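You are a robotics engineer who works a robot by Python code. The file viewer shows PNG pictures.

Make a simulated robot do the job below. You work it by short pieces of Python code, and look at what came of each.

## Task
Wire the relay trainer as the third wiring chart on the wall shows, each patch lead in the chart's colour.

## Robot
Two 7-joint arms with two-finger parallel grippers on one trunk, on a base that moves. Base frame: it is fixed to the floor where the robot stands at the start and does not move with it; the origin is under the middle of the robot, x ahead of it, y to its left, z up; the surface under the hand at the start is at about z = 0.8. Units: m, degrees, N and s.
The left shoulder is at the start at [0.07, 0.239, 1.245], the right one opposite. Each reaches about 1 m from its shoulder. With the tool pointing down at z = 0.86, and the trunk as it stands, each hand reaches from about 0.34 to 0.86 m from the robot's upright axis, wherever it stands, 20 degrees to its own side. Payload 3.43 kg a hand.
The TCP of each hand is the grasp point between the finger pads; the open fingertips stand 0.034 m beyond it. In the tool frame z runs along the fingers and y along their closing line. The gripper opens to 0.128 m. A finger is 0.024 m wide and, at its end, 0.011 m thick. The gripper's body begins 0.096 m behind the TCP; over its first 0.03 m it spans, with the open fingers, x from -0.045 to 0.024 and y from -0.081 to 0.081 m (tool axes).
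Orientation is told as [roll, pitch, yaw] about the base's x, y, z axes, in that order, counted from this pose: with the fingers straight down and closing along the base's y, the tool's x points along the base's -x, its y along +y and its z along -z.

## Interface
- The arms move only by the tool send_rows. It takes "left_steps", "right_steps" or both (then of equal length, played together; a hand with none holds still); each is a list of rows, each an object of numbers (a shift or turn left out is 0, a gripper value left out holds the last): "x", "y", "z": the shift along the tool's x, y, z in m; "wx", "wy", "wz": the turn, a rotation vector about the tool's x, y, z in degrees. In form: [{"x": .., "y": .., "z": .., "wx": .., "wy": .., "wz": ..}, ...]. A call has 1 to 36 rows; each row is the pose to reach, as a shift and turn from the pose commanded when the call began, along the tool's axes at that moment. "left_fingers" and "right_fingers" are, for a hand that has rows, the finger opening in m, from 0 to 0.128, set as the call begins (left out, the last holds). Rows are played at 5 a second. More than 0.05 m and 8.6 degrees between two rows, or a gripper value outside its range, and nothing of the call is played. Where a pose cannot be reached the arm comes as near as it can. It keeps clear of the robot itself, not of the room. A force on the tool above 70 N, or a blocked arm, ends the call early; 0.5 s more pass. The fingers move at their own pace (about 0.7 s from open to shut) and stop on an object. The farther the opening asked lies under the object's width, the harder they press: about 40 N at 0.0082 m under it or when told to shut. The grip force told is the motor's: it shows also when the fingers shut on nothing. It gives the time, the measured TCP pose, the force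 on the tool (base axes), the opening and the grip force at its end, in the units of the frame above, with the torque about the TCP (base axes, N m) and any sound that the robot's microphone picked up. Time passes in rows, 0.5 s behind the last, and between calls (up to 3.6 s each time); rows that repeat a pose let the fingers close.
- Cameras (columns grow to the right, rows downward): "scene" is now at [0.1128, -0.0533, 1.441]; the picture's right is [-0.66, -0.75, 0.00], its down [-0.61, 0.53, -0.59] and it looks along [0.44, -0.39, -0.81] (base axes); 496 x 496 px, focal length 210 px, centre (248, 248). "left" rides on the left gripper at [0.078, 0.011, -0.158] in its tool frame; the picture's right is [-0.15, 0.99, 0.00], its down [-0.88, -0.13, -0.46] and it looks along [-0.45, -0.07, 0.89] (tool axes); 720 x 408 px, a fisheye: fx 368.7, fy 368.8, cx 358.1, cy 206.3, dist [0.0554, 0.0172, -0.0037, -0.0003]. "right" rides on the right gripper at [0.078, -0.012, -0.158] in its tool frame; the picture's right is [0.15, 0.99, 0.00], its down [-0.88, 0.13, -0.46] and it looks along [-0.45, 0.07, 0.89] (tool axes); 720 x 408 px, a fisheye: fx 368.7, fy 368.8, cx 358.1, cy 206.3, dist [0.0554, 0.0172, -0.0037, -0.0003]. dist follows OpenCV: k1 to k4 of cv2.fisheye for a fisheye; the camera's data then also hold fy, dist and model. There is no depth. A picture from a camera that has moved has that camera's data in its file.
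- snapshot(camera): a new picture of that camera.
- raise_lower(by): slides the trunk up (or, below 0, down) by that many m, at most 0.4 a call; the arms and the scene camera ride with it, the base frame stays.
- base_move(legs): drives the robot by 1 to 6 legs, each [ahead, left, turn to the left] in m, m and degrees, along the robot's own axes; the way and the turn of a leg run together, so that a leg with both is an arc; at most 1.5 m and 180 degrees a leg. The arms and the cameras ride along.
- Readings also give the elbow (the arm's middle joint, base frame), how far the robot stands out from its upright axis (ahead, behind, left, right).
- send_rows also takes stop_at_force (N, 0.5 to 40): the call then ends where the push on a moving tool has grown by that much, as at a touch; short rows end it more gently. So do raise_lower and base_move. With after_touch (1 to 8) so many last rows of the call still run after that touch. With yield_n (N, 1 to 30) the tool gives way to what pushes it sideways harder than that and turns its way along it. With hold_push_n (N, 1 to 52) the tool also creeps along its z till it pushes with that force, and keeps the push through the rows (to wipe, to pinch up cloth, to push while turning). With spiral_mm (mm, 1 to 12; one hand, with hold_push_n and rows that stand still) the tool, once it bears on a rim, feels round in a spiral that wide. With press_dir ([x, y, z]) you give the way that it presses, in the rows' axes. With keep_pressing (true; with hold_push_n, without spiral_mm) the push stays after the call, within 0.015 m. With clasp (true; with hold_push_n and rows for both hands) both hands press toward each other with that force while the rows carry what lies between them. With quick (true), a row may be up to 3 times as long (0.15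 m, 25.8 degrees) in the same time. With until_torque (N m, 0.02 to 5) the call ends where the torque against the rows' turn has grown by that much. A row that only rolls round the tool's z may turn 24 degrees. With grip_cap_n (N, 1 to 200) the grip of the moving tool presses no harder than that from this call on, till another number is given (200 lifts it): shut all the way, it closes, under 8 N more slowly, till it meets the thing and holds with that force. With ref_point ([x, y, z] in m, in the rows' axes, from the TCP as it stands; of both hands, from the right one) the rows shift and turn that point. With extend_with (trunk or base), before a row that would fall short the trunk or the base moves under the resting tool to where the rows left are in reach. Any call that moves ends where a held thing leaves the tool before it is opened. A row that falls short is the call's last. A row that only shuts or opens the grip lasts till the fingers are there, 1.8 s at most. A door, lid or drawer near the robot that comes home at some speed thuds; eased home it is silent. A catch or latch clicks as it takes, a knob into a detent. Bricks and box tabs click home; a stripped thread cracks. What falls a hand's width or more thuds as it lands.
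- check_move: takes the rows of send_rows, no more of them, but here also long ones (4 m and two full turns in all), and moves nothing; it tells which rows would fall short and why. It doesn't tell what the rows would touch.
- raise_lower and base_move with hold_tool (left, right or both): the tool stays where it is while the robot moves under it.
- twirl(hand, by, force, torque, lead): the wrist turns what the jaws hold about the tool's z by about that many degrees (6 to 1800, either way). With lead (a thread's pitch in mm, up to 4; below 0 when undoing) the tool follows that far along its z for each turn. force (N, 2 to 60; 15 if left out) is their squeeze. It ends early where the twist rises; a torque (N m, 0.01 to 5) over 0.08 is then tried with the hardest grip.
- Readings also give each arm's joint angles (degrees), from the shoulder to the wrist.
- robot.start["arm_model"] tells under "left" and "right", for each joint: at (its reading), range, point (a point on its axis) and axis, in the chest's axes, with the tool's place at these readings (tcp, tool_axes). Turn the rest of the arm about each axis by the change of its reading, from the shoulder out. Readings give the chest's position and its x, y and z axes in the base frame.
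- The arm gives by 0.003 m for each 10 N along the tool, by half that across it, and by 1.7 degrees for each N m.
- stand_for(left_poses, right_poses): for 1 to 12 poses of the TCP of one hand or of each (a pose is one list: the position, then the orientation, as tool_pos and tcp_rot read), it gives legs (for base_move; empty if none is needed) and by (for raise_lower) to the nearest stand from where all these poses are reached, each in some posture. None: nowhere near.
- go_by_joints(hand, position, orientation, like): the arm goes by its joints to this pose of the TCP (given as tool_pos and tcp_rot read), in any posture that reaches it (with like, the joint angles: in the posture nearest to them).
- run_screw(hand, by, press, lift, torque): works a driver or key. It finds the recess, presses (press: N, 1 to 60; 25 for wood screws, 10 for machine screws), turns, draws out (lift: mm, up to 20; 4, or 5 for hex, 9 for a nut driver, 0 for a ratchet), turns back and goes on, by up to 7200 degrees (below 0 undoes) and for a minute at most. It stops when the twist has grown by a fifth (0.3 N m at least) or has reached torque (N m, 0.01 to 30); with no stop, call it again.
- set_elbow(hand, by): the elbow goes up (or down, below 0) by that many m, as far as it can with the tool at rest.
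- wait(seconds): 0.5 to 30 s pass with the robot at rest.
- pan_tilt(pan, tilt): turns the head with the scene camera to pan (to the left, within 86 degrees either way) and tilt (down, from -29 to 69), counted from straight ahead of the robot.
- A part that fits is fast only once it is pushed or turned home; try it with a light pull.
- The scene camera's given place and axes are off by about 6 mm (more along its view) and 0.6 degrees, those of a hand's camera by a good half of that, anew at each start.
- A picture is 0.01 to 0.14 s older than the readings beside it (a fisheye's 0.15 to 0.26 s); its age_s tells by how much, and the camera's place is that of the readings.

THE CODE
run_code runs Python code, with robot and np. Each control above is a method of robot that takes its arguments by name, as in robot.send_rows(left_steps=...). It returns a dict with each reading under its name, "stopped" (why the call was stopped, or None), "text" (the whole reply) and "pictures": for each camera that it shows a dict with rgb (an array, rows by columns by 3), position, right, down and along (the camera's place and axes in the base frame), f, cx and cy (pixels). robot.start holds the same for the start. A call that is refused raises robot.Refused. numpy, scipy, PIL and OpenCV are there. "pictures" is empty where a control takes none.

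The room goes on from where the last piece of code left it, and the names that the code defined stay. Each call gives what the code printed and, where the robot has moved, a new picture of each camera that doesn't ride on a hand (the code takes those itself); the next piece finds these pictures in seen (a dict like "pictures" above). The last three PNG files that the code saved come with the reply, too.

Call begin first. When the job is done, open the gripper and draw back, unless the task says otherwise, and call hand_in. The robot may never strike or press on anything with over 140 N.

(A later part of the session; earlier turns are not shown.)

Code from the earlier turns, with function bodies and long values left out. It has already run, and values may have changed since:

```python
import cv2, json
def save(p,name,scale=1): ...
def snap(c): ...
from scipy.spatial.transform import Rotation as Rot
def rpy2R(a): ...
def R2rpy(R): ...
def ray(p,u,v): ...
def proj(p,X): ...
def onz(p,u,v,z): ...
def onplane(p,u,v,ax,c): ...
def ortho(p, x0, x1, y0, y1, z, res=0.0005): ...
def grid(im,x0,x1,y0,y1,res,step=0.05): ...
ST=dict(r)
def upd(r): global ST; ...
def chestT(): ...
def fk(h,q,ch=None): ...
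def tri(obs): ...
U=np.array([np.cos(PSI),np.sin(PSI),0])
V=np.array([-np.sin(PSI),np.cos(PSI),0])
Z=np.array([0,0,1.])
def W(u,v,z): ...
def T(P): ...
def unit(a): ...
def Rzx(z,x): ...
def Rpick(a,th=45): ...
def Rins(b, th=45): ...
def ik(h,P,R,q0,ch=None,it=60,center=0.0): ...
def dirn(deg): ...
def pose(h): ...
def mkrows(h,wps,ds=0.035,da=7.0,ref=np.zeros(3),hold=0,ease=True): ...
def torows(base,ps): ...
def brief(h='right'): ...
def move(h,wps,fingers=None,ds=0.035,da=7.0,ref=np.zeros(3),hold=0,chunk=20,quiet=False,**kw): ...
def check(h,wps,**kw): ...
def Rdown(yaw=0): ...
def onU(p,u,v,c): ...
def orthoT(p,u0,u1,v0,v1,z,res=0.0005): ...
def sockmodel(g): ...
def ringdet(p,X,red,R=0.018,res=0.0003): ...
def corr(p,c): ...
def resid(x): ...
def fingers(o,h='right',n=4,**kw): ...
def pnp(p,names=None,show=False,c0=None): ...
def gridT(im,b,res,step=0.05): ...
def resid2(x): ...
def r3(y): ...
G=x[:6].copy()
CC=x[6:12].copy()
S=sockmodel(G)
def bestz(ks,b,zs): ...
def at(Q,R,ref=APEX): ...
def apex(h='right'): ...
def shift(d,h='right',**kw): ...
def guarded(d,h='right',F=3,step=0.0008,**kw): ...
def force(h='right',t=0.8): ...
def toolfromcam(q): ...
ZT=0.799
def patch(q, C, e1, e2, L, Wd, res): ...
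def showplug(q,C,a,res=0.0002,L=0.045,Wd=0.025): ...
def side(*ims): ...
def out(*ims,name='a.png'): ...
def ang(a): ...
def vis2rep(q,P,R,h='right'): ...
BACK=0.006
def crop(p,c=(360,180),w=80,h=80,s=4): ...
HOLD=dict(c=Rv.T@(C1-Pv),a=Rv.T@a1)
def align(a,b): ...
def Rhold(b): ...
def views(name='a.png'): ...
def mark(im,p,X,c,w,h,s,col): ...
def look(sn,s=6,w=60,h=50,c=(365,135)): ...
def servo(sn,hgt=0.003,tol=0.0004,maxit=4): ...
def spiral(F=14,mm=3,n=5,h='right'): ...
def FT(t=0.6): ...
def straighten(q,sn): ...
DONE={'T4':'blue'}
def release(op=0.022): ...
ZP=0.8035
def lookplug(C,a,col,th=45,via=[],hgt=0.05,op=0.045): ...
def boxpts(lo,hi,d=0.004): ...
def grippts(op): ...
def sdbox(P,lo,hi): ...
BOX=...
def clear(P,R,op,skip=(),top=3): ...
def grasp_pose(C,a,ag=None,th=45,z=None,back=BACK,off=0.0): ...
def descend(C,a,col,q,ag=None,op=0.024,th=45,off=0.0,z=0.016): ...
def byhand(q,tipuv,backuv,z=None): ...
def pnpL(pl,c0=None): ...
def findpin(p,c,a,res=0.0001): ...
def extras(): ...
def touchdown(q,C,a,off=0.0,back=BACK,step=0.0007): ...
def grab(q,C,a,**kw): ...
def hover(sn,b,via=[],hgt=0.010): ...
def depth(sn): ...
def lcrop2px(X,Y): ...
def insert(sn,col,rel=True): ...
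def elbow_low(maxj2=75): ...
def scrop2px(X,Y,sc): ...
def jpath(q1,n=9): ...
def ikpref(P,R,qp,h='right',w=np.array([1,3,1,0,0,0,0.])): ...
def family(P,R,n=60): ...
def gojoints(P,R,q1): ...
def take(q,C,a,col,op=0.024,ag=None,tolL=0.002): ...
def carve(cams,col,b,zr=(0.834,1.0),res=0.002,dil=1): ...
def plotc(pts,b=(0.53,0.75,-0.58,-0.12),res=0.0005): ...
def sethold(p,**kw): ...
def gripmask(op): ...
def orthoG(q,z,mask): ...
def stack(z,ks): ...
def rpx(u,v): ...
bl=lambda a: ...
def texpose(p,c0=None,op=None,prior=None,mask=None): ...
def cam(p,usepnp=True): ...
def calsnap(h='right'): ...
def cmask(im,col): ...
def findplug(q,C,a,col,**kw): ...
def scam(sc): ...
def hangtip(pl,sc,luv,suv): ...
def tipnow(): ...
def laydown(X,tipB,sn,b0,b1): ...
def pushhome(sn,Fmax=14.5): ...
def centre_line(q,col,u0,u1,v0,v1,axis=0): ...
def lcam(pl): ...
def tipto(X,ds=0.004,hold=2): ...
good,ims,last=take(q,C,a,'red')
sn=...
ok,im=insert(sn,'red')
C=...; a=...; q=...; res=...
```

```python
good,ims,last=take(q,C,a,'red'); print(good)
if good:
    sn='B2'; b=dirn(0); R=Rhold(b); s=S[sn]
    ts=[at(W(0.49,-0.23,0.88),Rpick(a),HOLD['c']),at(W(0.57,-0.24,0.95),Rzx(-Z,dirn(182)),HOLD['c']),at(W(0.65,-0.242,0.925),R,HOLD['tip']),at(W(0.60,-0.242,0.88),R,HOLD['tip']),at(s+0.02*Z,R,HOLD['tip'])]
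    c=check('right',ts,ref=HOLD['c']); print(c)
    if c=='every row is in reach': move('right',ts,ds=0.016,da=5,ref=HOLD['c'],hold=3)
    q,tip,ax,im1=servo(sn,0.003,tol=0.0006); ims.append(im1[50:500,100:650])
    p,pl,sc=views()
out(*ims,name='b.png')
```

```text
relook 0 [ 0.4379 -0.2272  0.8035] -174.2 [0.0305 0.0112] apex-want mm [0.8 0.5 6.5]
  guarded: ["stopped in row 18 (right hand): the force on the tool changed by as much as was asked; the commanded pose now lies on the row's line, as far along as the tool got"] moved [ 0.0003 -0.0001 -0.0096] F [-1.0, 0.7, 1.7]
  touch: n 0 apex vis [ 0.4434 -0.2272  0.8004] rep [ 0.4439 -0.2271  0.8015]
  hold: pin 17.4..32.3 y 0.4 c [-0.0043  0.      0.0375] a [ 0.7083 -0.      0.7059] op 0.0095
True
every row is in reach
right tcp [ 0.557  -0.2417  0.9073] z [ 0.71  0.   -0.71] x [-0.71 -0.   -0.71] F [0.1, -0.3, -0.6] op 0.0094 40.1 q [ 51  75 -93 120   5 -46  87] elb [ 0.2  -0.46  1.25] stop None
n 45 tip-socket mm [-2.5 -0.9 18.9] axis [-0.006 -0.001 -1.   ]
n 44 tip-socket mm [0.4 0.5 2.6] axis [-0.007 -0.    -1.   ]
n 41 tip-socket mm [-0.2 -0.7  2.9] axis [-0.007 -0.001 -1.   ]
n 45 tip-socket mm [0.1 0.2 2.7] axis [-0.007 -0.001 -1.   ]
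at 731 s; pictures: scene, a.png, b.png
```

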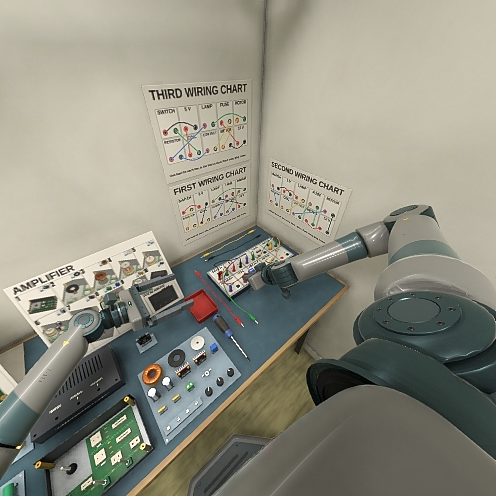

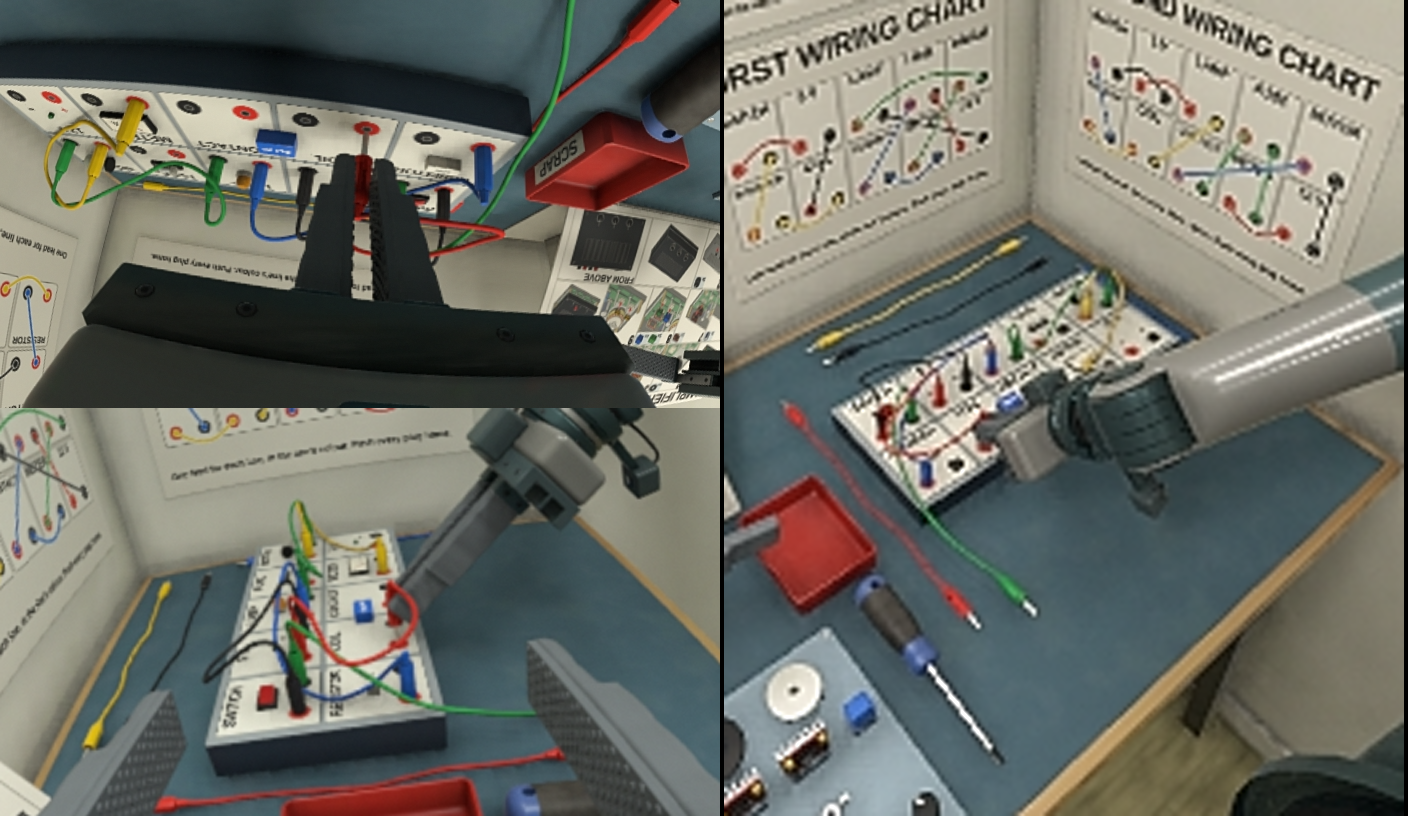

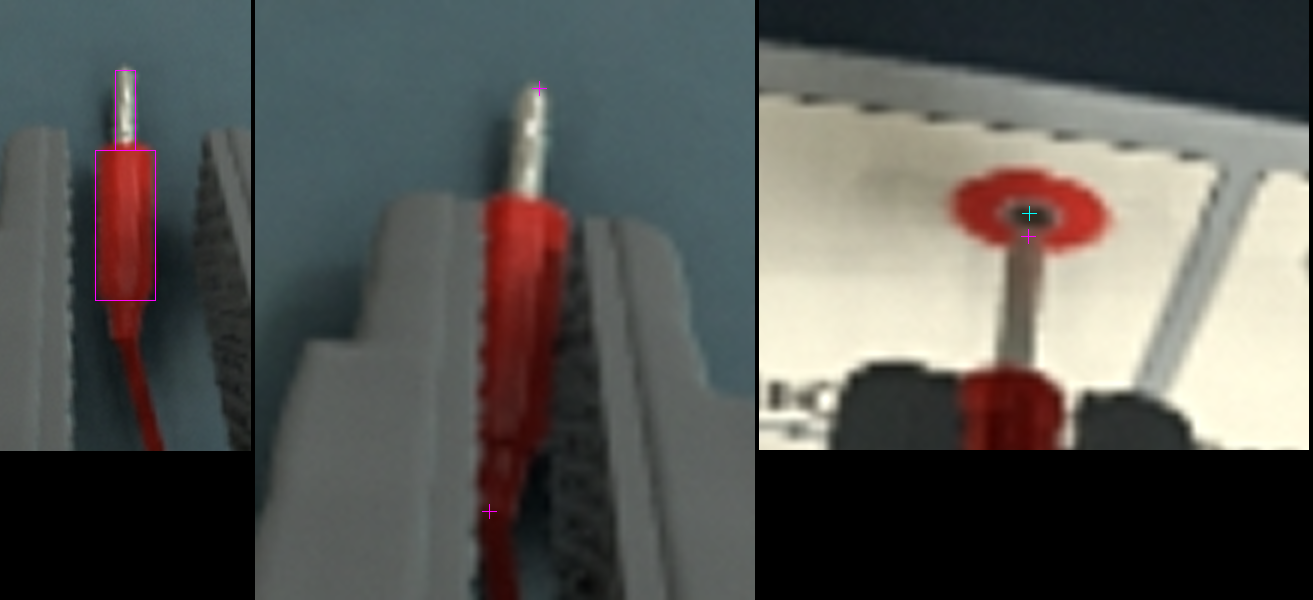

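```python
ok,im=insert(sn,'red'); print(ok)
if ok:
    sc=snap('scene'); qs,_,_=scam(sc)
    C,a=byhand(qs,scrop2px(1036,614,sc),scrop2px(1000,574,sc)); print(T(C),ang(a))
    for th in (45,40): print(th,clear(*grasp_pose(C,a,th=th),0.024))
    res=lookplug(C,a,'green',via=[at(W(0.50,-0.21,0.95),Rzx(-Z,dirn(180)))],hgt=0.07)
    if res: q,C,a,info=res; print(clear(*grasp_pose(C,a),0.024)); pl=calsnap('left'); out(np.vstack([q['rgb'],pl['rgb'][:260]]),showplug(q,C,a))
else: out(im)
```

```text
guarded: [] moved [-0.0007  0.     -0.0101] F [-0.7, 1.2, 2.5]
  entry [-0.7  0.2 -8. ] n 37
  push: -10.6/4N -11.8/9N -10.1/11N -16.7/9N* -16.8/12N -16.9/16N snap True lat [-0.4  0.1] [-3.   0.8 16.2] n 35
  unloaded [-0.1  1.   0.6] [ -0.6   0.1 -16.8]
True
len 0.0545
[ 0.447  -0.1636  0.8035] 178.89808127897885
45 [(7.2, 'body', 'B0'), (7.9, 'body', 'B2'), (34.8, 'body', 'trainer')]
40 [(19.4, 'body', 'B0'), (20.3, 'body', 'B2'), (44.7, 'body', 'trainer')]
right tcp [ 0.4833 -0.1637  0.9037] z [-0.71  0.02 -0.71] x [-0.71  0.01  0.71] F [-0.9, -0.7, 0.0] op 0.0446 0.1 q [  66   45  -93   80  104 -103   37] elb [ 0.38 -0.34  1.21] stop None
look 0 [ 0.4524 -0.1668  0.8035] -178.3 [0.0314 0.0121] out 0.593
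[(1.6, 'body', 'B2'), (3.6, 'body', 'B0'), (34.8, 'body', 'trainer')]
at 751 s; pictures: scene, a.png
```

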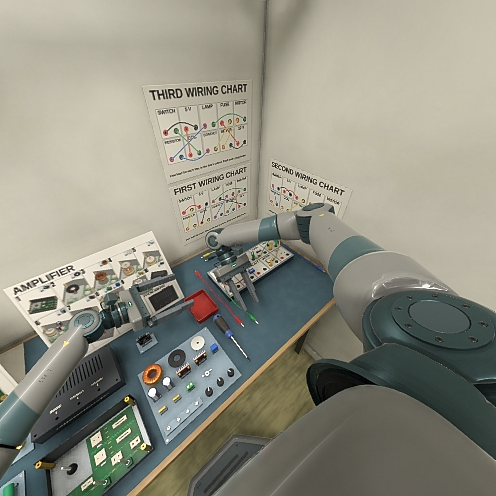

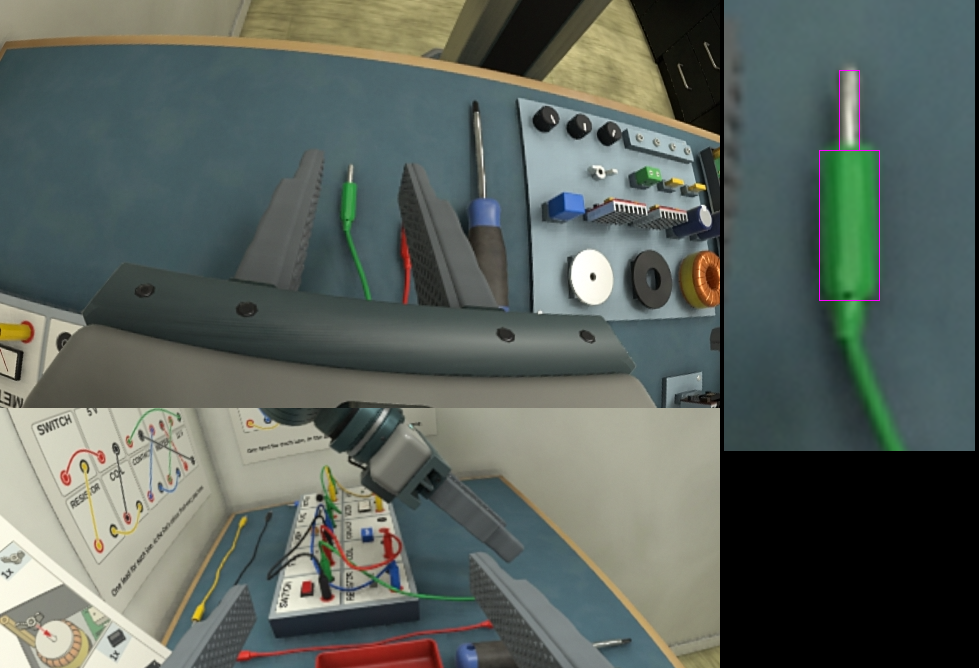

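```python
def take(q,C,a,col,op=0.024,ag=None,tolL=0.0035,th=45):
    q,C,a,info=descend(C,a,col,q,z=0.012,op=op,ag=ag,th=th)
    good=info is not None and abs(info[0]-0.0303)<tolL and abs(info[1]-0.011)<0.0018
    ims=[showplug(q,C,a)]
    if good:
        ims.append(grab(q,C,a,back=BACK+(0.0007 if th<43 else 0))); good=0.0085<ST['right_opening']<0.0105
    else: ims.append(q['rgb'])
    if good: shift(0.02*Z,ds=0.008,quiet=True)
    return good,ims,(q,C,a)
print(clear(*grasp_pose(C,a,th=39),0.024))
good,ims,last=take(q,C,a,'green',th=39); print(good)
if good:
    sn='B3'; b=dirn(0); R=Rhold(b); s=S[sn]
    ts=[at(W(0.49,-0.17,0.89),Rpick(a,35),HOLD['c']),at(W(0.55,-0.20,0.96),Rzx(-Z,dirn(182)),HOLD['c']),at(W(0.61,-0.26,0.94),R,HOLD['tip']),at(W(0.60,-0.285,0.89),R,HOLD['tip'])]
    c=check('right',ts,ref=HOLD['c']); print(c)
    if c=='every row is in reach': move('right',ts,ds=0.016,da=5,ref=HOLD['c'],hold=3)
    p,pl,sc=views()
out(*ims,name='b.png')
```

```text
[(15.6, 'body', 'B2'), (17.6, 'body', 'B0'), (46.5, 'body', 'trainer')]
relook 0 [ 0.4515 -0.1661  0.8035] -178.7 [0.0306 0.0115] apex-want mm [ 1.1 -1.   9.2]
  guarded: ["stopped in row 22 (right hand): the force on the tool changed by as much as was asked; the commanded pose now lies on the row's line, as far along as the tool got"] moved [-0.0001  0.0009 -0.0126] F [-0.4, -0.4, 1.1]
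  touch: n 0 apex vis [ 0.4573 -0.1664  0.8014] rep [ 0.4572 -0.1655  0.8001]
  hold: pin 17.2..32.0 y 0.7 c [-0.0043  0.      0.0367] a [ 0.7738 -0.      0.6334] op 0.0095
True
every row is in reach
right tcp [ 0.5676 -0.2837  0.9415] z [ 0.77 -0.   -0.63] x [-0.63 -0.   -0.77] F [0.8, 0.6, -0.4] op 0.0095 40.2 q [ 47  80 -86 119  -1 -40  90] elb [ 0.17 -0.47  1.27] stop None
at 768 s; pictures: scene, a.png, b.png
```

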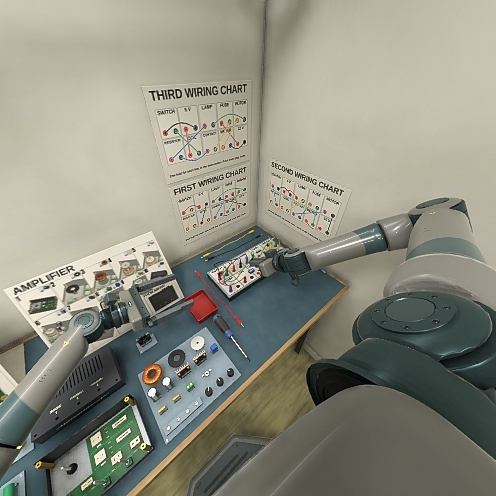

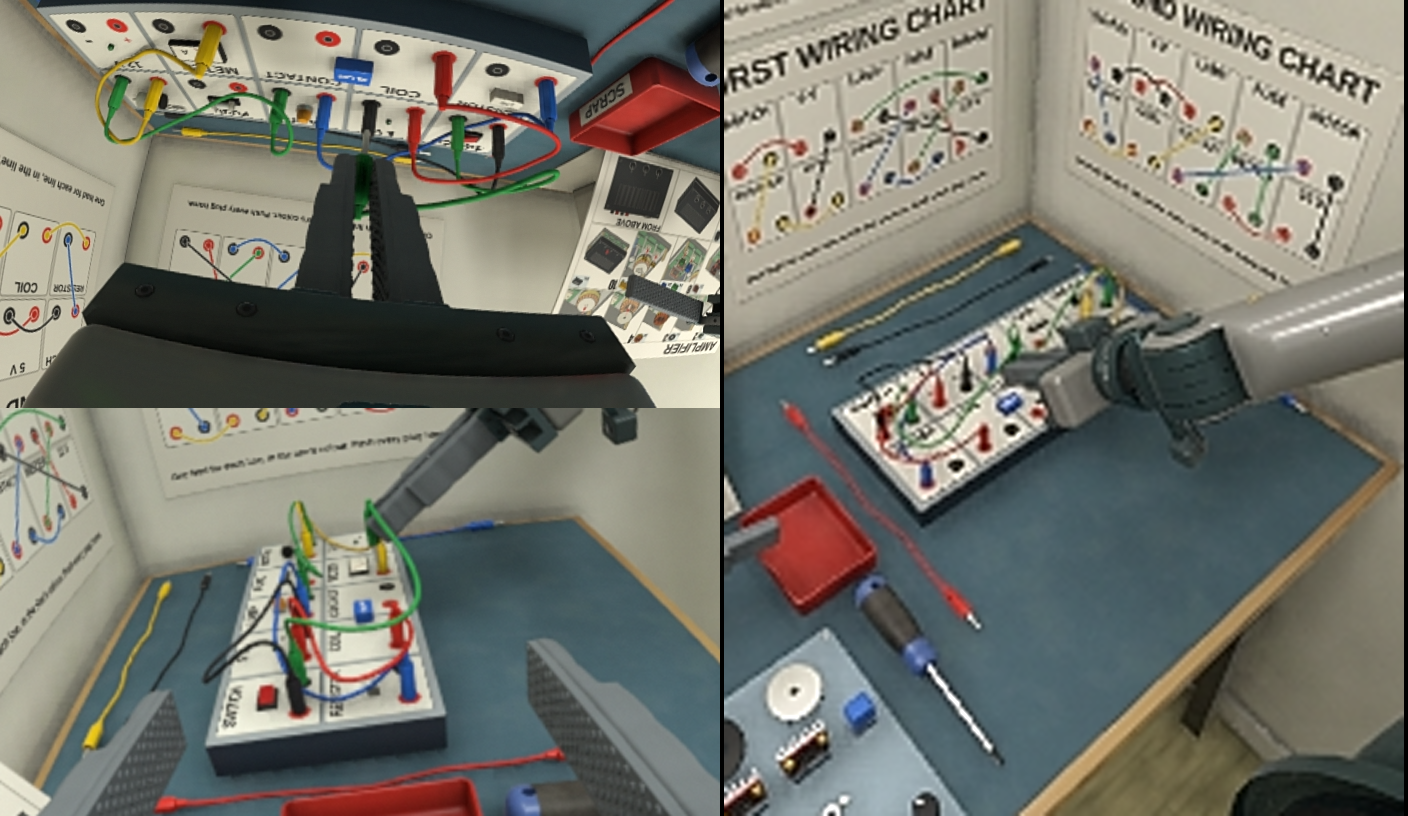

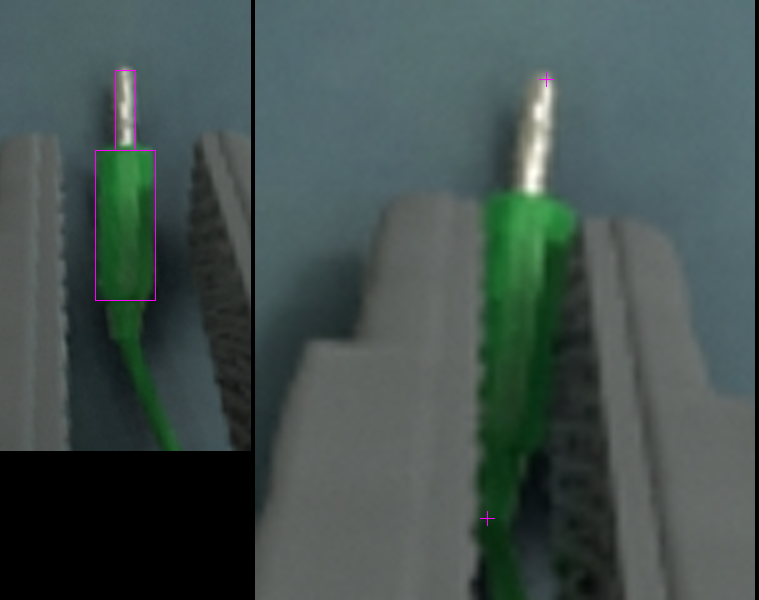

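```python
print(clear(*at(s-0.017*Z,R,HOLD['tip']),0.022))
move('right',[at(s+0.035*Z+0.012*U-0.008*V,R,HOLD['tip']),at(s+0.012*Z+0.002*U,R,HOLD['tip'])],ds=0.012,hold=3,quiet=True)
q,tip,ax,im1=servo(sn,0.003,tol=0.0006)
pl=calsnap('left'); out(im1,crop(pl,proj(pl,s+0.02*Z).astype(int),60,50,6))
```

```text
[(3.1, 'finger', 'trainer'), (10.1, 'finger', 'B2'), (13.5, 'finger', 'relay')]
n 39 tip-socket mm [-0.4 -2.3 11. ] axis [-0.005 -0.003 -1.   ]
n 38 tip-socket mm [ 0.5 -0.1  3.4] axis [-0.004 -0.003 -1.   ]
at 771 s; pictures: scene, a.png
```

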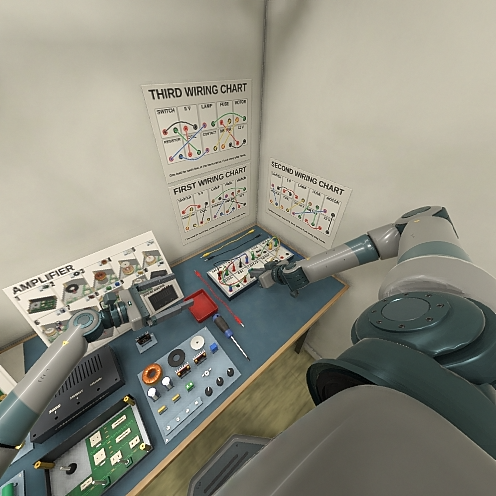

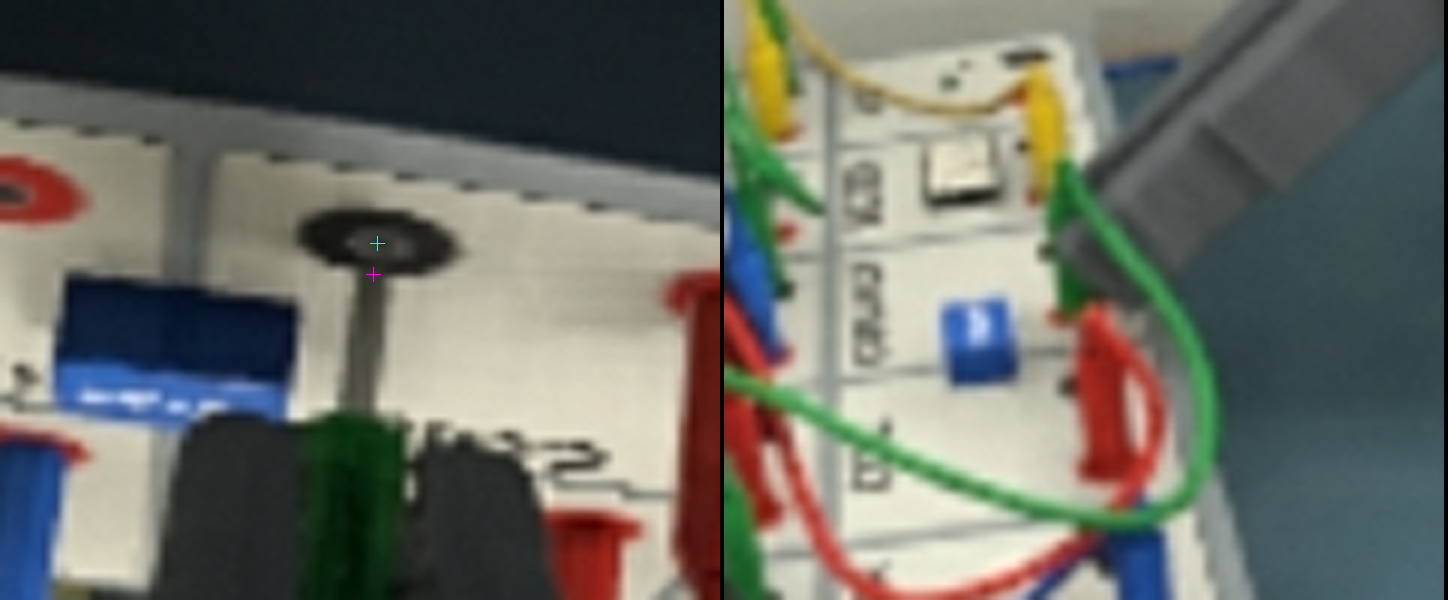

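```python
ok,im=insert(sn,'green'); print(ok)
if ok:
    p,pl,sc=views()
else: out(im)
```

```text
guarded: [] moved [ 0.0003  0.0008 -0.0147] F [-2.9, 0.4, 3.6]
  entry [-0.3  0.1 -7.6] n 34
  push: -7.9/5N -8.7/10N -11.9/9N -14.1/9N* -14.2/12N -14.4/16N snap True lat [2.7 0.2] [-6.1 -1.5 15.8] n 0
  unloaded [-1.6 -0.6  2.4] [  1.9   1.2 -14.2]
False
at 783 s; pictures: scene, a.png
```

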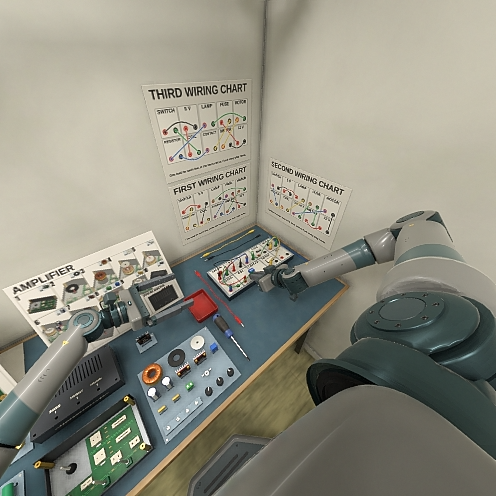

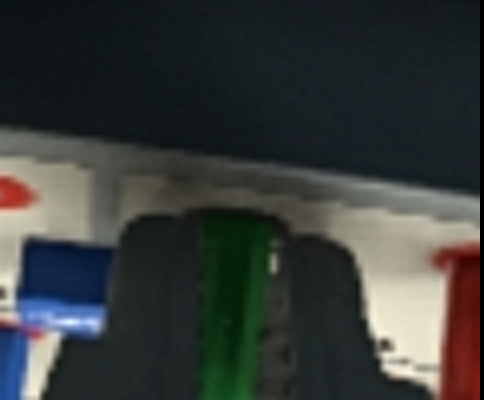

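```python
def getc(p,q):
    A=np.column_stack([p['right'],p['down'],p['along']]); B=np.column_stack([q['right'],q['down'],q['along']])
    return np.r_[A.T@(q['position']-p['position']),Rot.from_matrix(np.linalg.solve(A,B)).as_rotvec()]
LASTC=[CC.copy()]
def cam(p,usepnp=True):
    best=None
    for c0 in (LASTC[0],CC,CC+np.r_[0,-0.002,0,0,0,0],CC+np.r_[0,0.002,0,0,0,0]):
        q,n,e=texpose(p,c0=c0)
        if e<0.35 and n>=8 and (best is None or n>best[1]): best=(q,n)
        if n==0 and e==9 and c0 is CC and best is None and -p['along'][2]>0.7: break
        if best and best[1]>=20: break
    if best: LASTC[0]=getc(p,best[0]); return best
    return corr(p,CC),0
d,n,q=depth(sn); print(d.round(1),n)
if n and d[2]<-16:
    DONE[sn]='green'; release(); p,pl,sc=views()
```

```text
[ -0.2  -0.  -16.4] 32
at 786 s; pictures: scene, a.png
```

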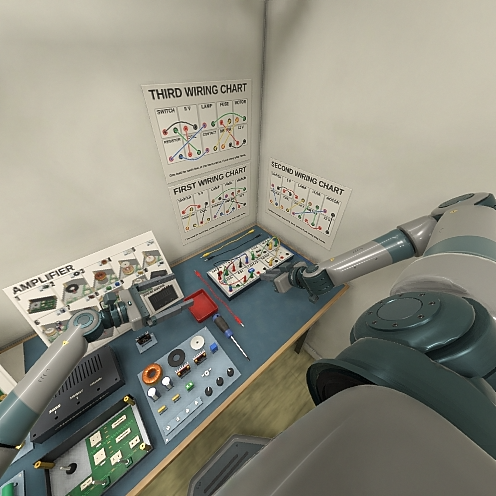

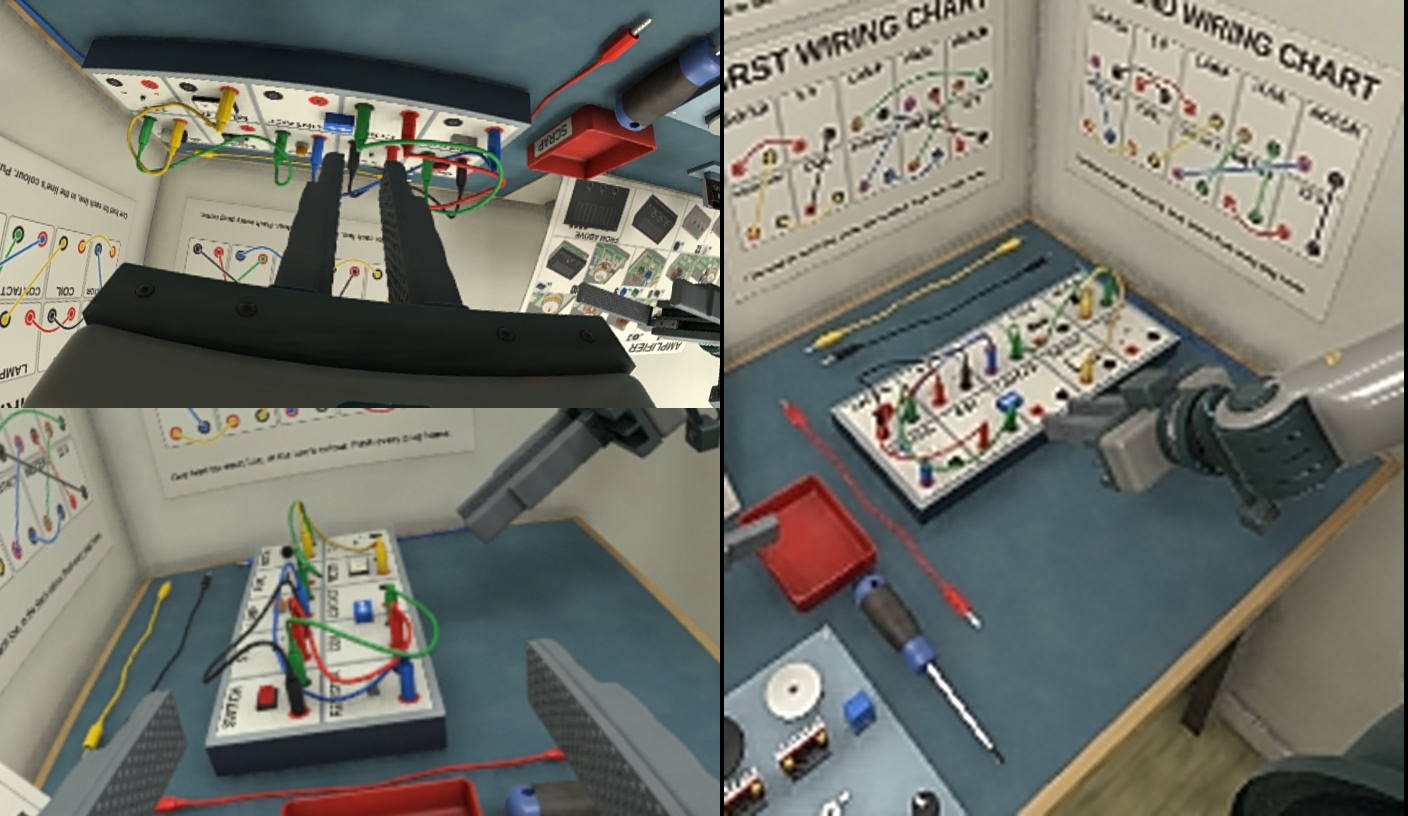

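```python
LOBS=(W(0.62,0.04,0.97),Rpick(-V,78))
move('left',(W(0.60,0.16,1.0),Rpick(-V,78)),quiet=True)
C=W(0.475,-0.117,ZP); a=dirn(180)
for g,th in ((180,45),(180,38),(190,40),(195,42),(200,45)): print(g,th,clear(*grasp_pose(C,a,dirn(g),th),0.028),check('right',grasp_pose(C,a,dirn(g),th))[:40])
res=lookplug(C,dirn(190),'red',via=[at(W(0.48,-0.2,0.95),Rzx(-Z,dirn(185)))],hgt=0.07,th=41)
if res: q,C,a,info=res; out(q['rgb'],showplug(q,C,a))
```

```text
180 45 [(0.8, 'body', 'B0'), (19.0, 'finger', 'driver'), (25.8, 'finger', 'B0')] every row is in reach
180 38 [(10.4, 'body', 'B0'), (19.4, 'finger', 'driver'), (35.9, 'finger', 'tray')] every row is in reach
190 40 [(9.5, 'body', 'B0'), (13.3, 'body', 'poster'), (14.6, 'finger', 'driver')] every row is in reach
195 42 [(3.3, 'body', 'poster'), (12.2, 'finger', 'driver'), (12.5, 'body', 'B0')] every row is in reach
200 45 [(-4.5, 'body', 'poster'), (9.2, 'finger', 'driver'), (16.2, 'body', 'B0')] every row is in reach
right tcp [ 0.5089 -0.1102  0.9055] z [-0.65 -0.12 -0.75] x [-0.74 -0.13  0.66] F [0.4, 0.7, 0.1] op 0.0445 0.1 q [  69   37  -96   81  100 -103   35] elb [ 0.42 -0.29  1.21] stop None
look 11 [ 0.4776 -0.1183  0.8035] -179.9 [0.03   0.0114] out 0.552
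at 793 s; pictures: scene, a.png
```

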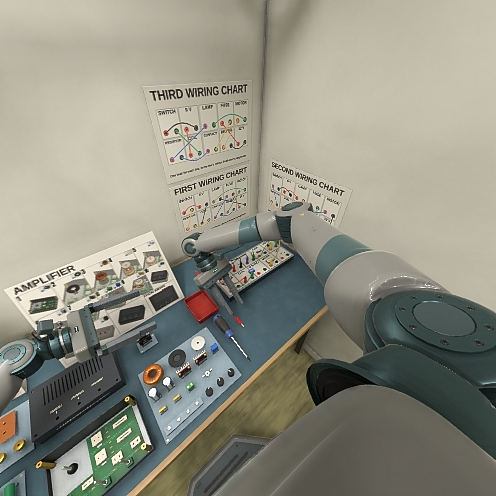

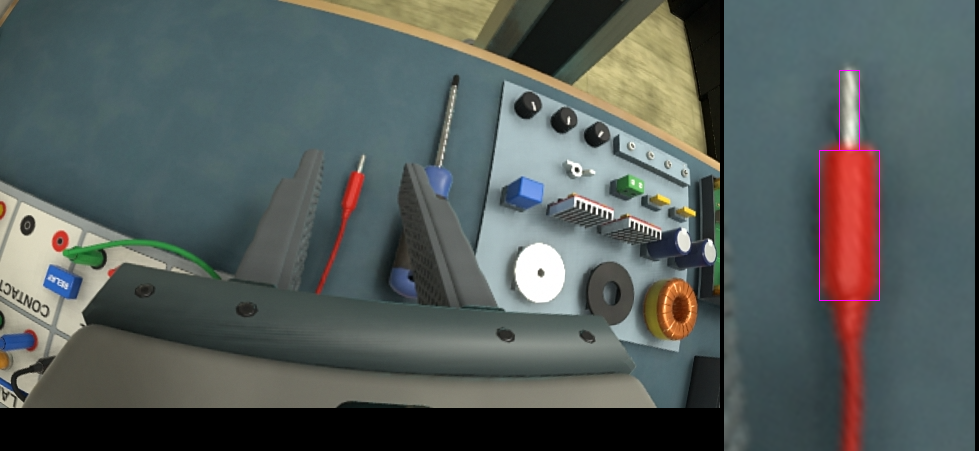

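```python
BOX['poster']=([.74,-.02,.7],[.92,.5,1.1])
print(clear(*grasp_pose(C,a,dirn(195),43),0.026))
good,ims,last=take(q,C,a,'red',op=0.026,ag=dirn(195),th=43); print(good)
if good:
    shift(0.05*Z-0.02*U,ds=0.015,hold=2); p=calsnap(); print(findpin(p,HOLD['c'],HOLD['a'])); ims.append(p['rgb'])
out(*ims)
```

```text
[(13.7, 'body', 'B0'), (14.0, 'finger', 'driver'), (28.9, 'body', 'resistor')]
relook 0 [ 0.4734 -0.1172  0.8035] -179.7 [0.0301 0.0112] apex-want mm [ 0.9 -0.3  9.6]
  guarded: ["stopped in row 22 (right hand): the force on the tool changed by as much as was asked; the commanded pose now lies on the row's line, as far along as the tool got"] moved [ 0.0004  0.0001 -0.0123] F [-0.7, -0.9, 1.6]
  touch: n 0 apex vis [ 0.4803 -0.1167  0.8014] rep [ 0.4822 -0.1157  0.8007]
  hold: pin 19.2..34.2 y 0.7 c [-0.0028  0.      0.0385] a [ 0.7373 -0.      0.6756] op 0.0098
True
right tcp [ 0.4768 -0.1131  0.9021] z [-0.66 -0.17 -0.74] x [-0.71 -0.2   0.68] F [0.2, 0.9, -0.1] op 0.0098 39.7 q [  68   39  -97   87   98 -104   35] elb [ 0.41 -0.3   1.21] stop None
(np.float64(0.0162), np.float64(0.0312), 0.0007195649691933389)
at 805 s; pictures: scene, a.png
```

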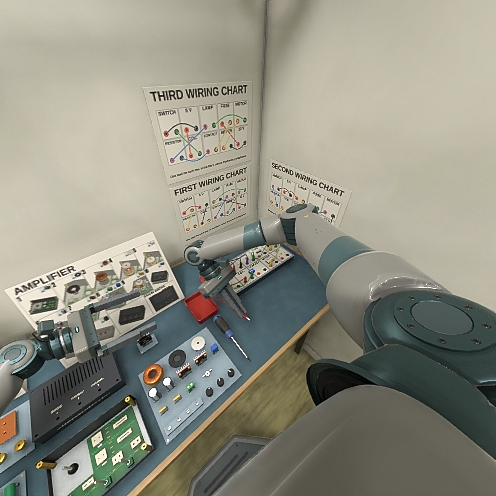

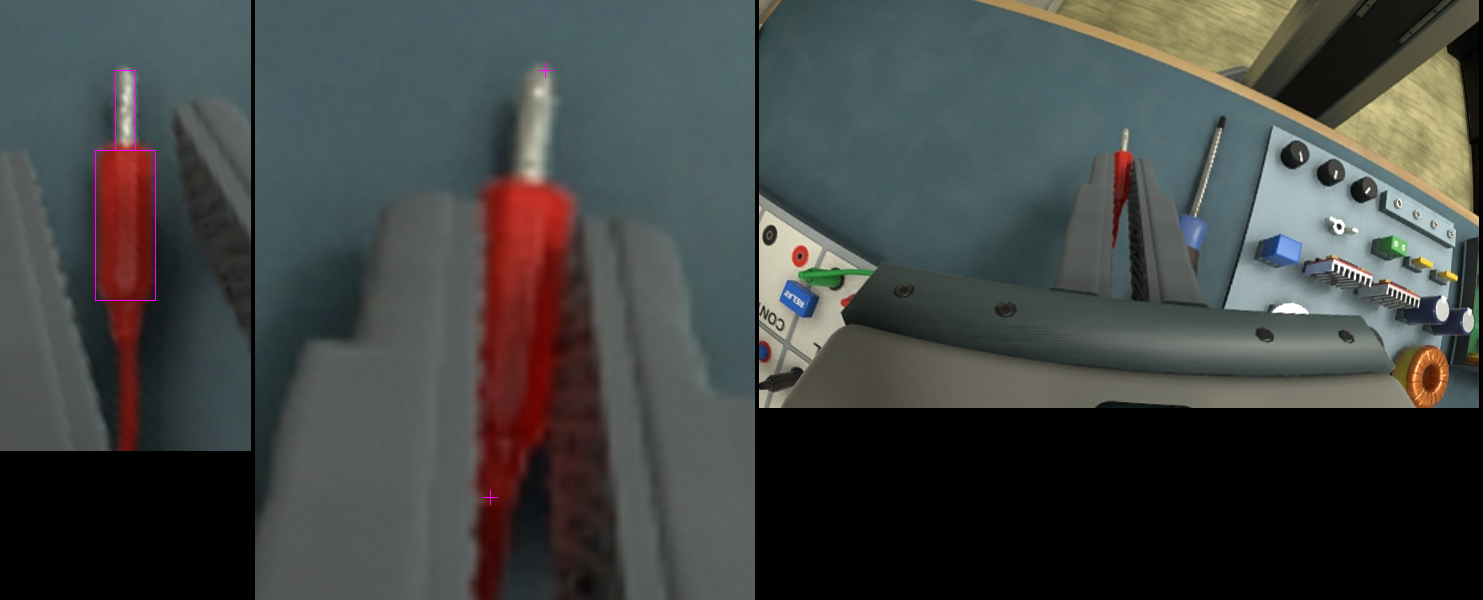

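```python
sn='T6'; gam=dirn(168); tipB=S[sn]+(0.21+0.054+0.01)*gam; print(T(tipB))
Rv_=Rzx(-Z,dirn(195)); A0=np.r_[tipB[:2],0]-W(0.045,0.012,0)
ts=[at(W(0.44,-0.118,0.93),Rpick(dirn(185),20),HOLD['c']),at(W(0.44,-0.125,1.04),Rzx(-Z,dirn(185)),HOLD['c']),at(W(0.44,-0.14,1.11),Rzx(-Z,dirn(185)),HOLD['c']),at(A0+1.10*Z,Rv_,HOLD['c'])]
c=check('right',ts,ref=HOLD['c']); print(c)
if c=='every row is in reach':
    move('right',ts,ds=0.014,da=5,ref=HOLD['c'],hold=6)
    move('left',LOBS,quiet=True,hold=2)
p,pl,sc=views()
```

```text
[ 0.3995 -0.3368  0.8321]
every row is in reach
right tcp [ 0.3474 -0.3498  1.139 ] z [ 0. -0. -1.] x [-0.97 -0.25 -0.  ] F [0.1, -0.2, -0.4] op 0.0097 40.3 q [ 84 101 -78 130  94 -93  14] elb [ 0.03 -0.48  1.36] stop None
at 818 s; pictures: scene, a.png
```

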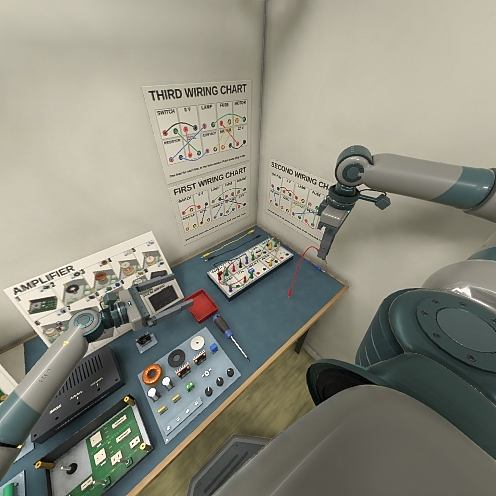

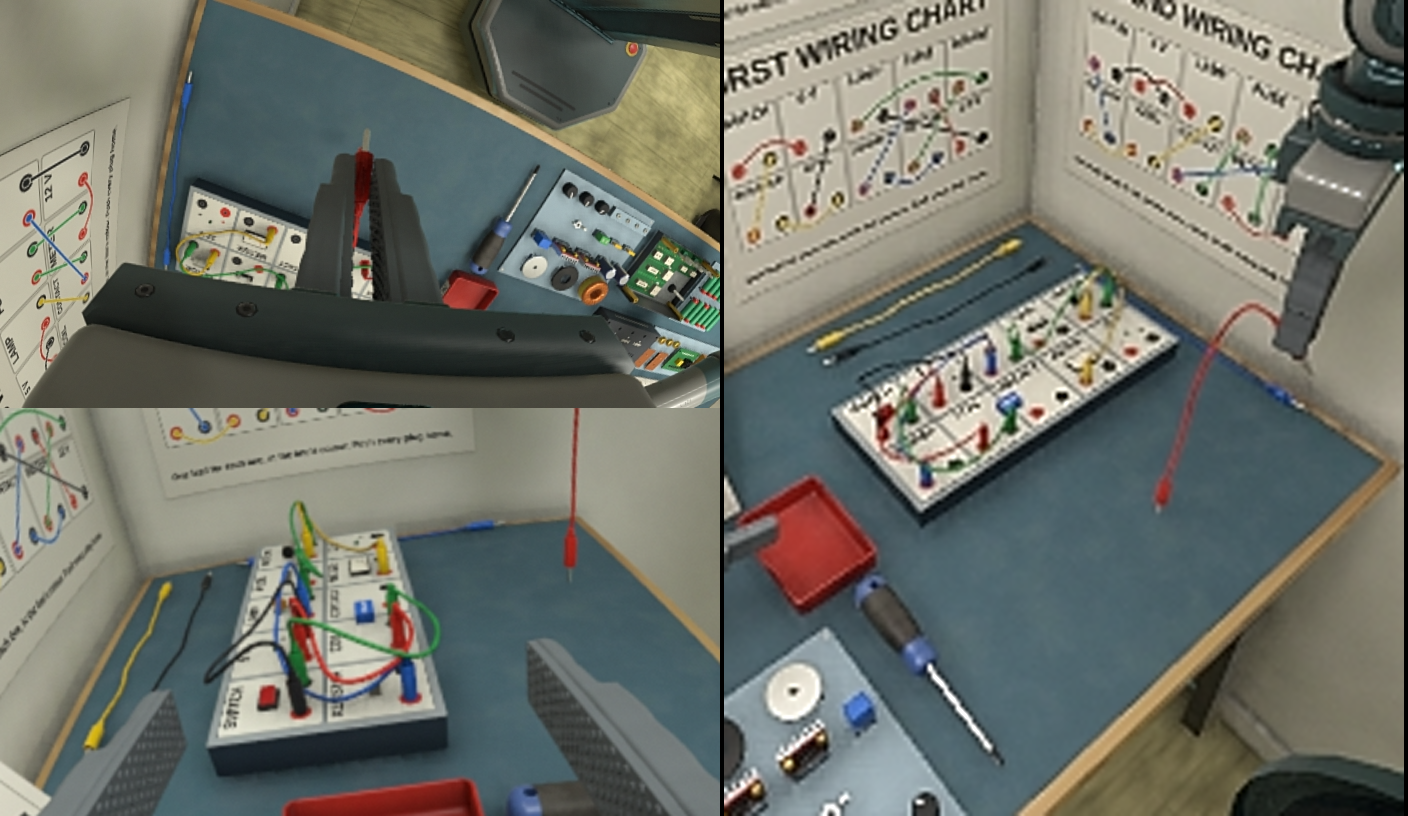

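```python
def cnow():
    P,R=pose('right'); return P+R@HOLD['c']
def laydown2(X,tipB,sn,b1,zend=0.92,side=-0.025,back=0.03):
    d=unit(np.r_[(S[sn]-tipB)[:2],0]); A=cnow()+np.r_[(tipB-X)[:2],0]; zt=A[2]-(X[2]-ZT); A[2]=0
    Ra=pose('right')[1]; Rb=Rhold(dirn(b1+10)); rv=Rot.from_matrix(Ra.T@Rb).as_rotvec(); Ri=lambda s:Ra@Rot.from_rotvec(rv*s).as_matrix()
    E=np.r_[S[sn][:2],0]-back*dirn(b1); A1=A+0.05*d; sd=side*np.cross(Z,d)
    via=[at(A+(zt+0.008)*Z,Ra,HOLD['c']),at(A+(zt-0.002)*Z+0.005*d,Ra,HOLD['c']),at(A1+(zt-0.02)*Z,Ra,HOLD['c']),
         at(A1+(E-A1)*0.3+sd+(zt-0.065)*Z,Ri(0.4),HOLD['c']),at(A1+(E-A1)*0.65+sd+(zend+0.03)*Z,Ri(1),HOLD['c']),at(E+zend*Z,Rhold(dirn(b1)),HOLD['c'])]
    c=check('right',via,ref=HOLD['c'])
    if c!='every row is in reach': print(c); return False
    return move('right',via,ds=0.012,da=4,ref=HOLD['c'],hold=2)
X=hangtip(pl,sc,(571,583),(1157,515))
b=dirn(12); R=Rhold(b); s=S[sn]
print(clear(*at(s-0.017*Z,R,HOLD['tip']),0.022))
if laydown2(X,tipB,sn,12):
    p0=calsnap()
    move('right',at(s+0.045*Z,R,HOLD['tip']),ds=0.012,hold=3,quiet=True)
    p,pl,sc=views()
```

```text
hanging tip [ 0.4097 -0.3227  0.8288] [array([1.1, 1. ]), array([-0. , -0.6])]
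[(6.2, 'finger', 'trainer'), (10.1, 'finger', 'T5'), (14.7, 'finger', 'meter')]
right tcp [ 0.6092 -0.4049  0.9433] z [ 0.72  0.16 -0.68] x [-0.66 -0.15 -0.74] F [0.3, 0.0, -0.2] op 0.0097 40.4 q [  82   82 -119   95   69   -6   17] elb [ 0.17 -0.48  1.31] stop None
at 829 s; pictures: scene, a.png
```

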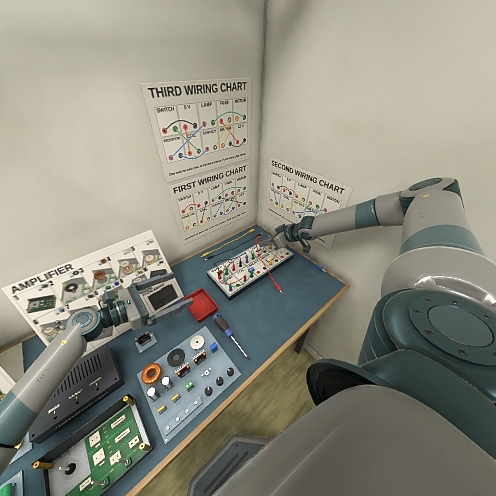

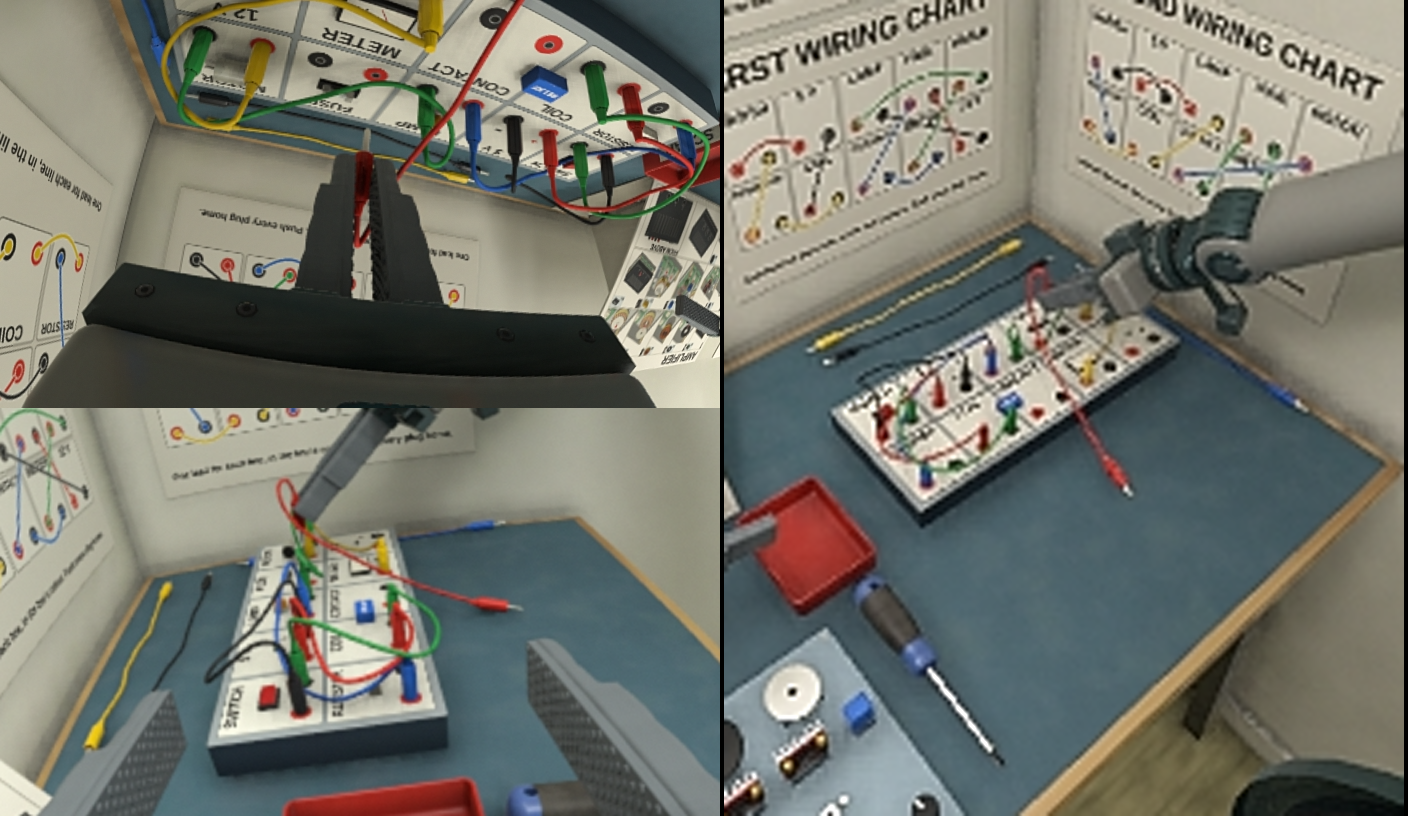

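```python
qr,n=cam(p); ql,nl,el=lcam(pl); q0,n0=cam(p0); print(n,nl,el,n0)
cr=centre_line(qr,'green',300,412,72,112)
m0=cv2.distanceTransform((~cmask(q0['rgb'],'green')).astype(np.uint8),cv2.DIST_L2,3); ml=cv2.distanceTransform((~cmask(ql['rgb'],'green')).astype(np.uint8),cv2.DIST_L2,3)
for uv in cr[::10]:
    X=qr['position']+np.linspace(0.12,0.27,150)[:,None]*ray(qr,*uv); X=X[X[:,2]>G[2]]
    a0=np.round(proj(q0,X)).astype(int); al=np.round(proj(ql,X)).astype(int)
    ok=(m0[np.clip(a0[:,1],0,407),a0[:,0]]<0.5)&(ml[al[:,1],al[:,0]]<0.5); Y=T(X[ok]-s)*1e3
    print(uv.round(0),(Y[0].round(0),Y[-1].round(0)) if len(Y) else None)
out(crop(pl,(325,95),40,40,8))
```

```text
49 9 0.37597646709942456 53
[300. 102.] (array([  8., -44.,  30.]), array([ 11., -44.,  28.]))
[310. 100.] (array([  7., -39.,  27.]), array([ 14., -38.,  23.]))
[320.  97.] (array([  5., -33.,  25.]), array([ 11., -32.,  21.]))
[330.  94.] (array([  3., -27.,  22.]), array([ 11., -26.,  17.]))
[340.  91.] (array([  2., -21.,  19.]), array([  9., -20.,  14.]))
[350.  89.] (array([ -2., -16.,  17.]), array([ 10., -14.,  10.]))
[360.  86.] (array([ -6., -11.,  16.]), array([ 8., -7.,  7.]))
[370.  84.] (array([-8., -5., 15.]), array([ 5., -1.,  5.]))
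[380.  84.] (array([-12.,   0.,  15.]), array([4., 5., 4.]))
[390.  84.] (array([-13.,   6.,  14.]), array([ 1., 11.,  3.]))
[400.  86.] (array([-15.,  12.,  14.]), array([-1., 18.,  4.]))
[410.  89.] (array([-16.,  19.,  15.]), array([-2., 25.,  4.]))
at 829 s; pictures: a.png
```

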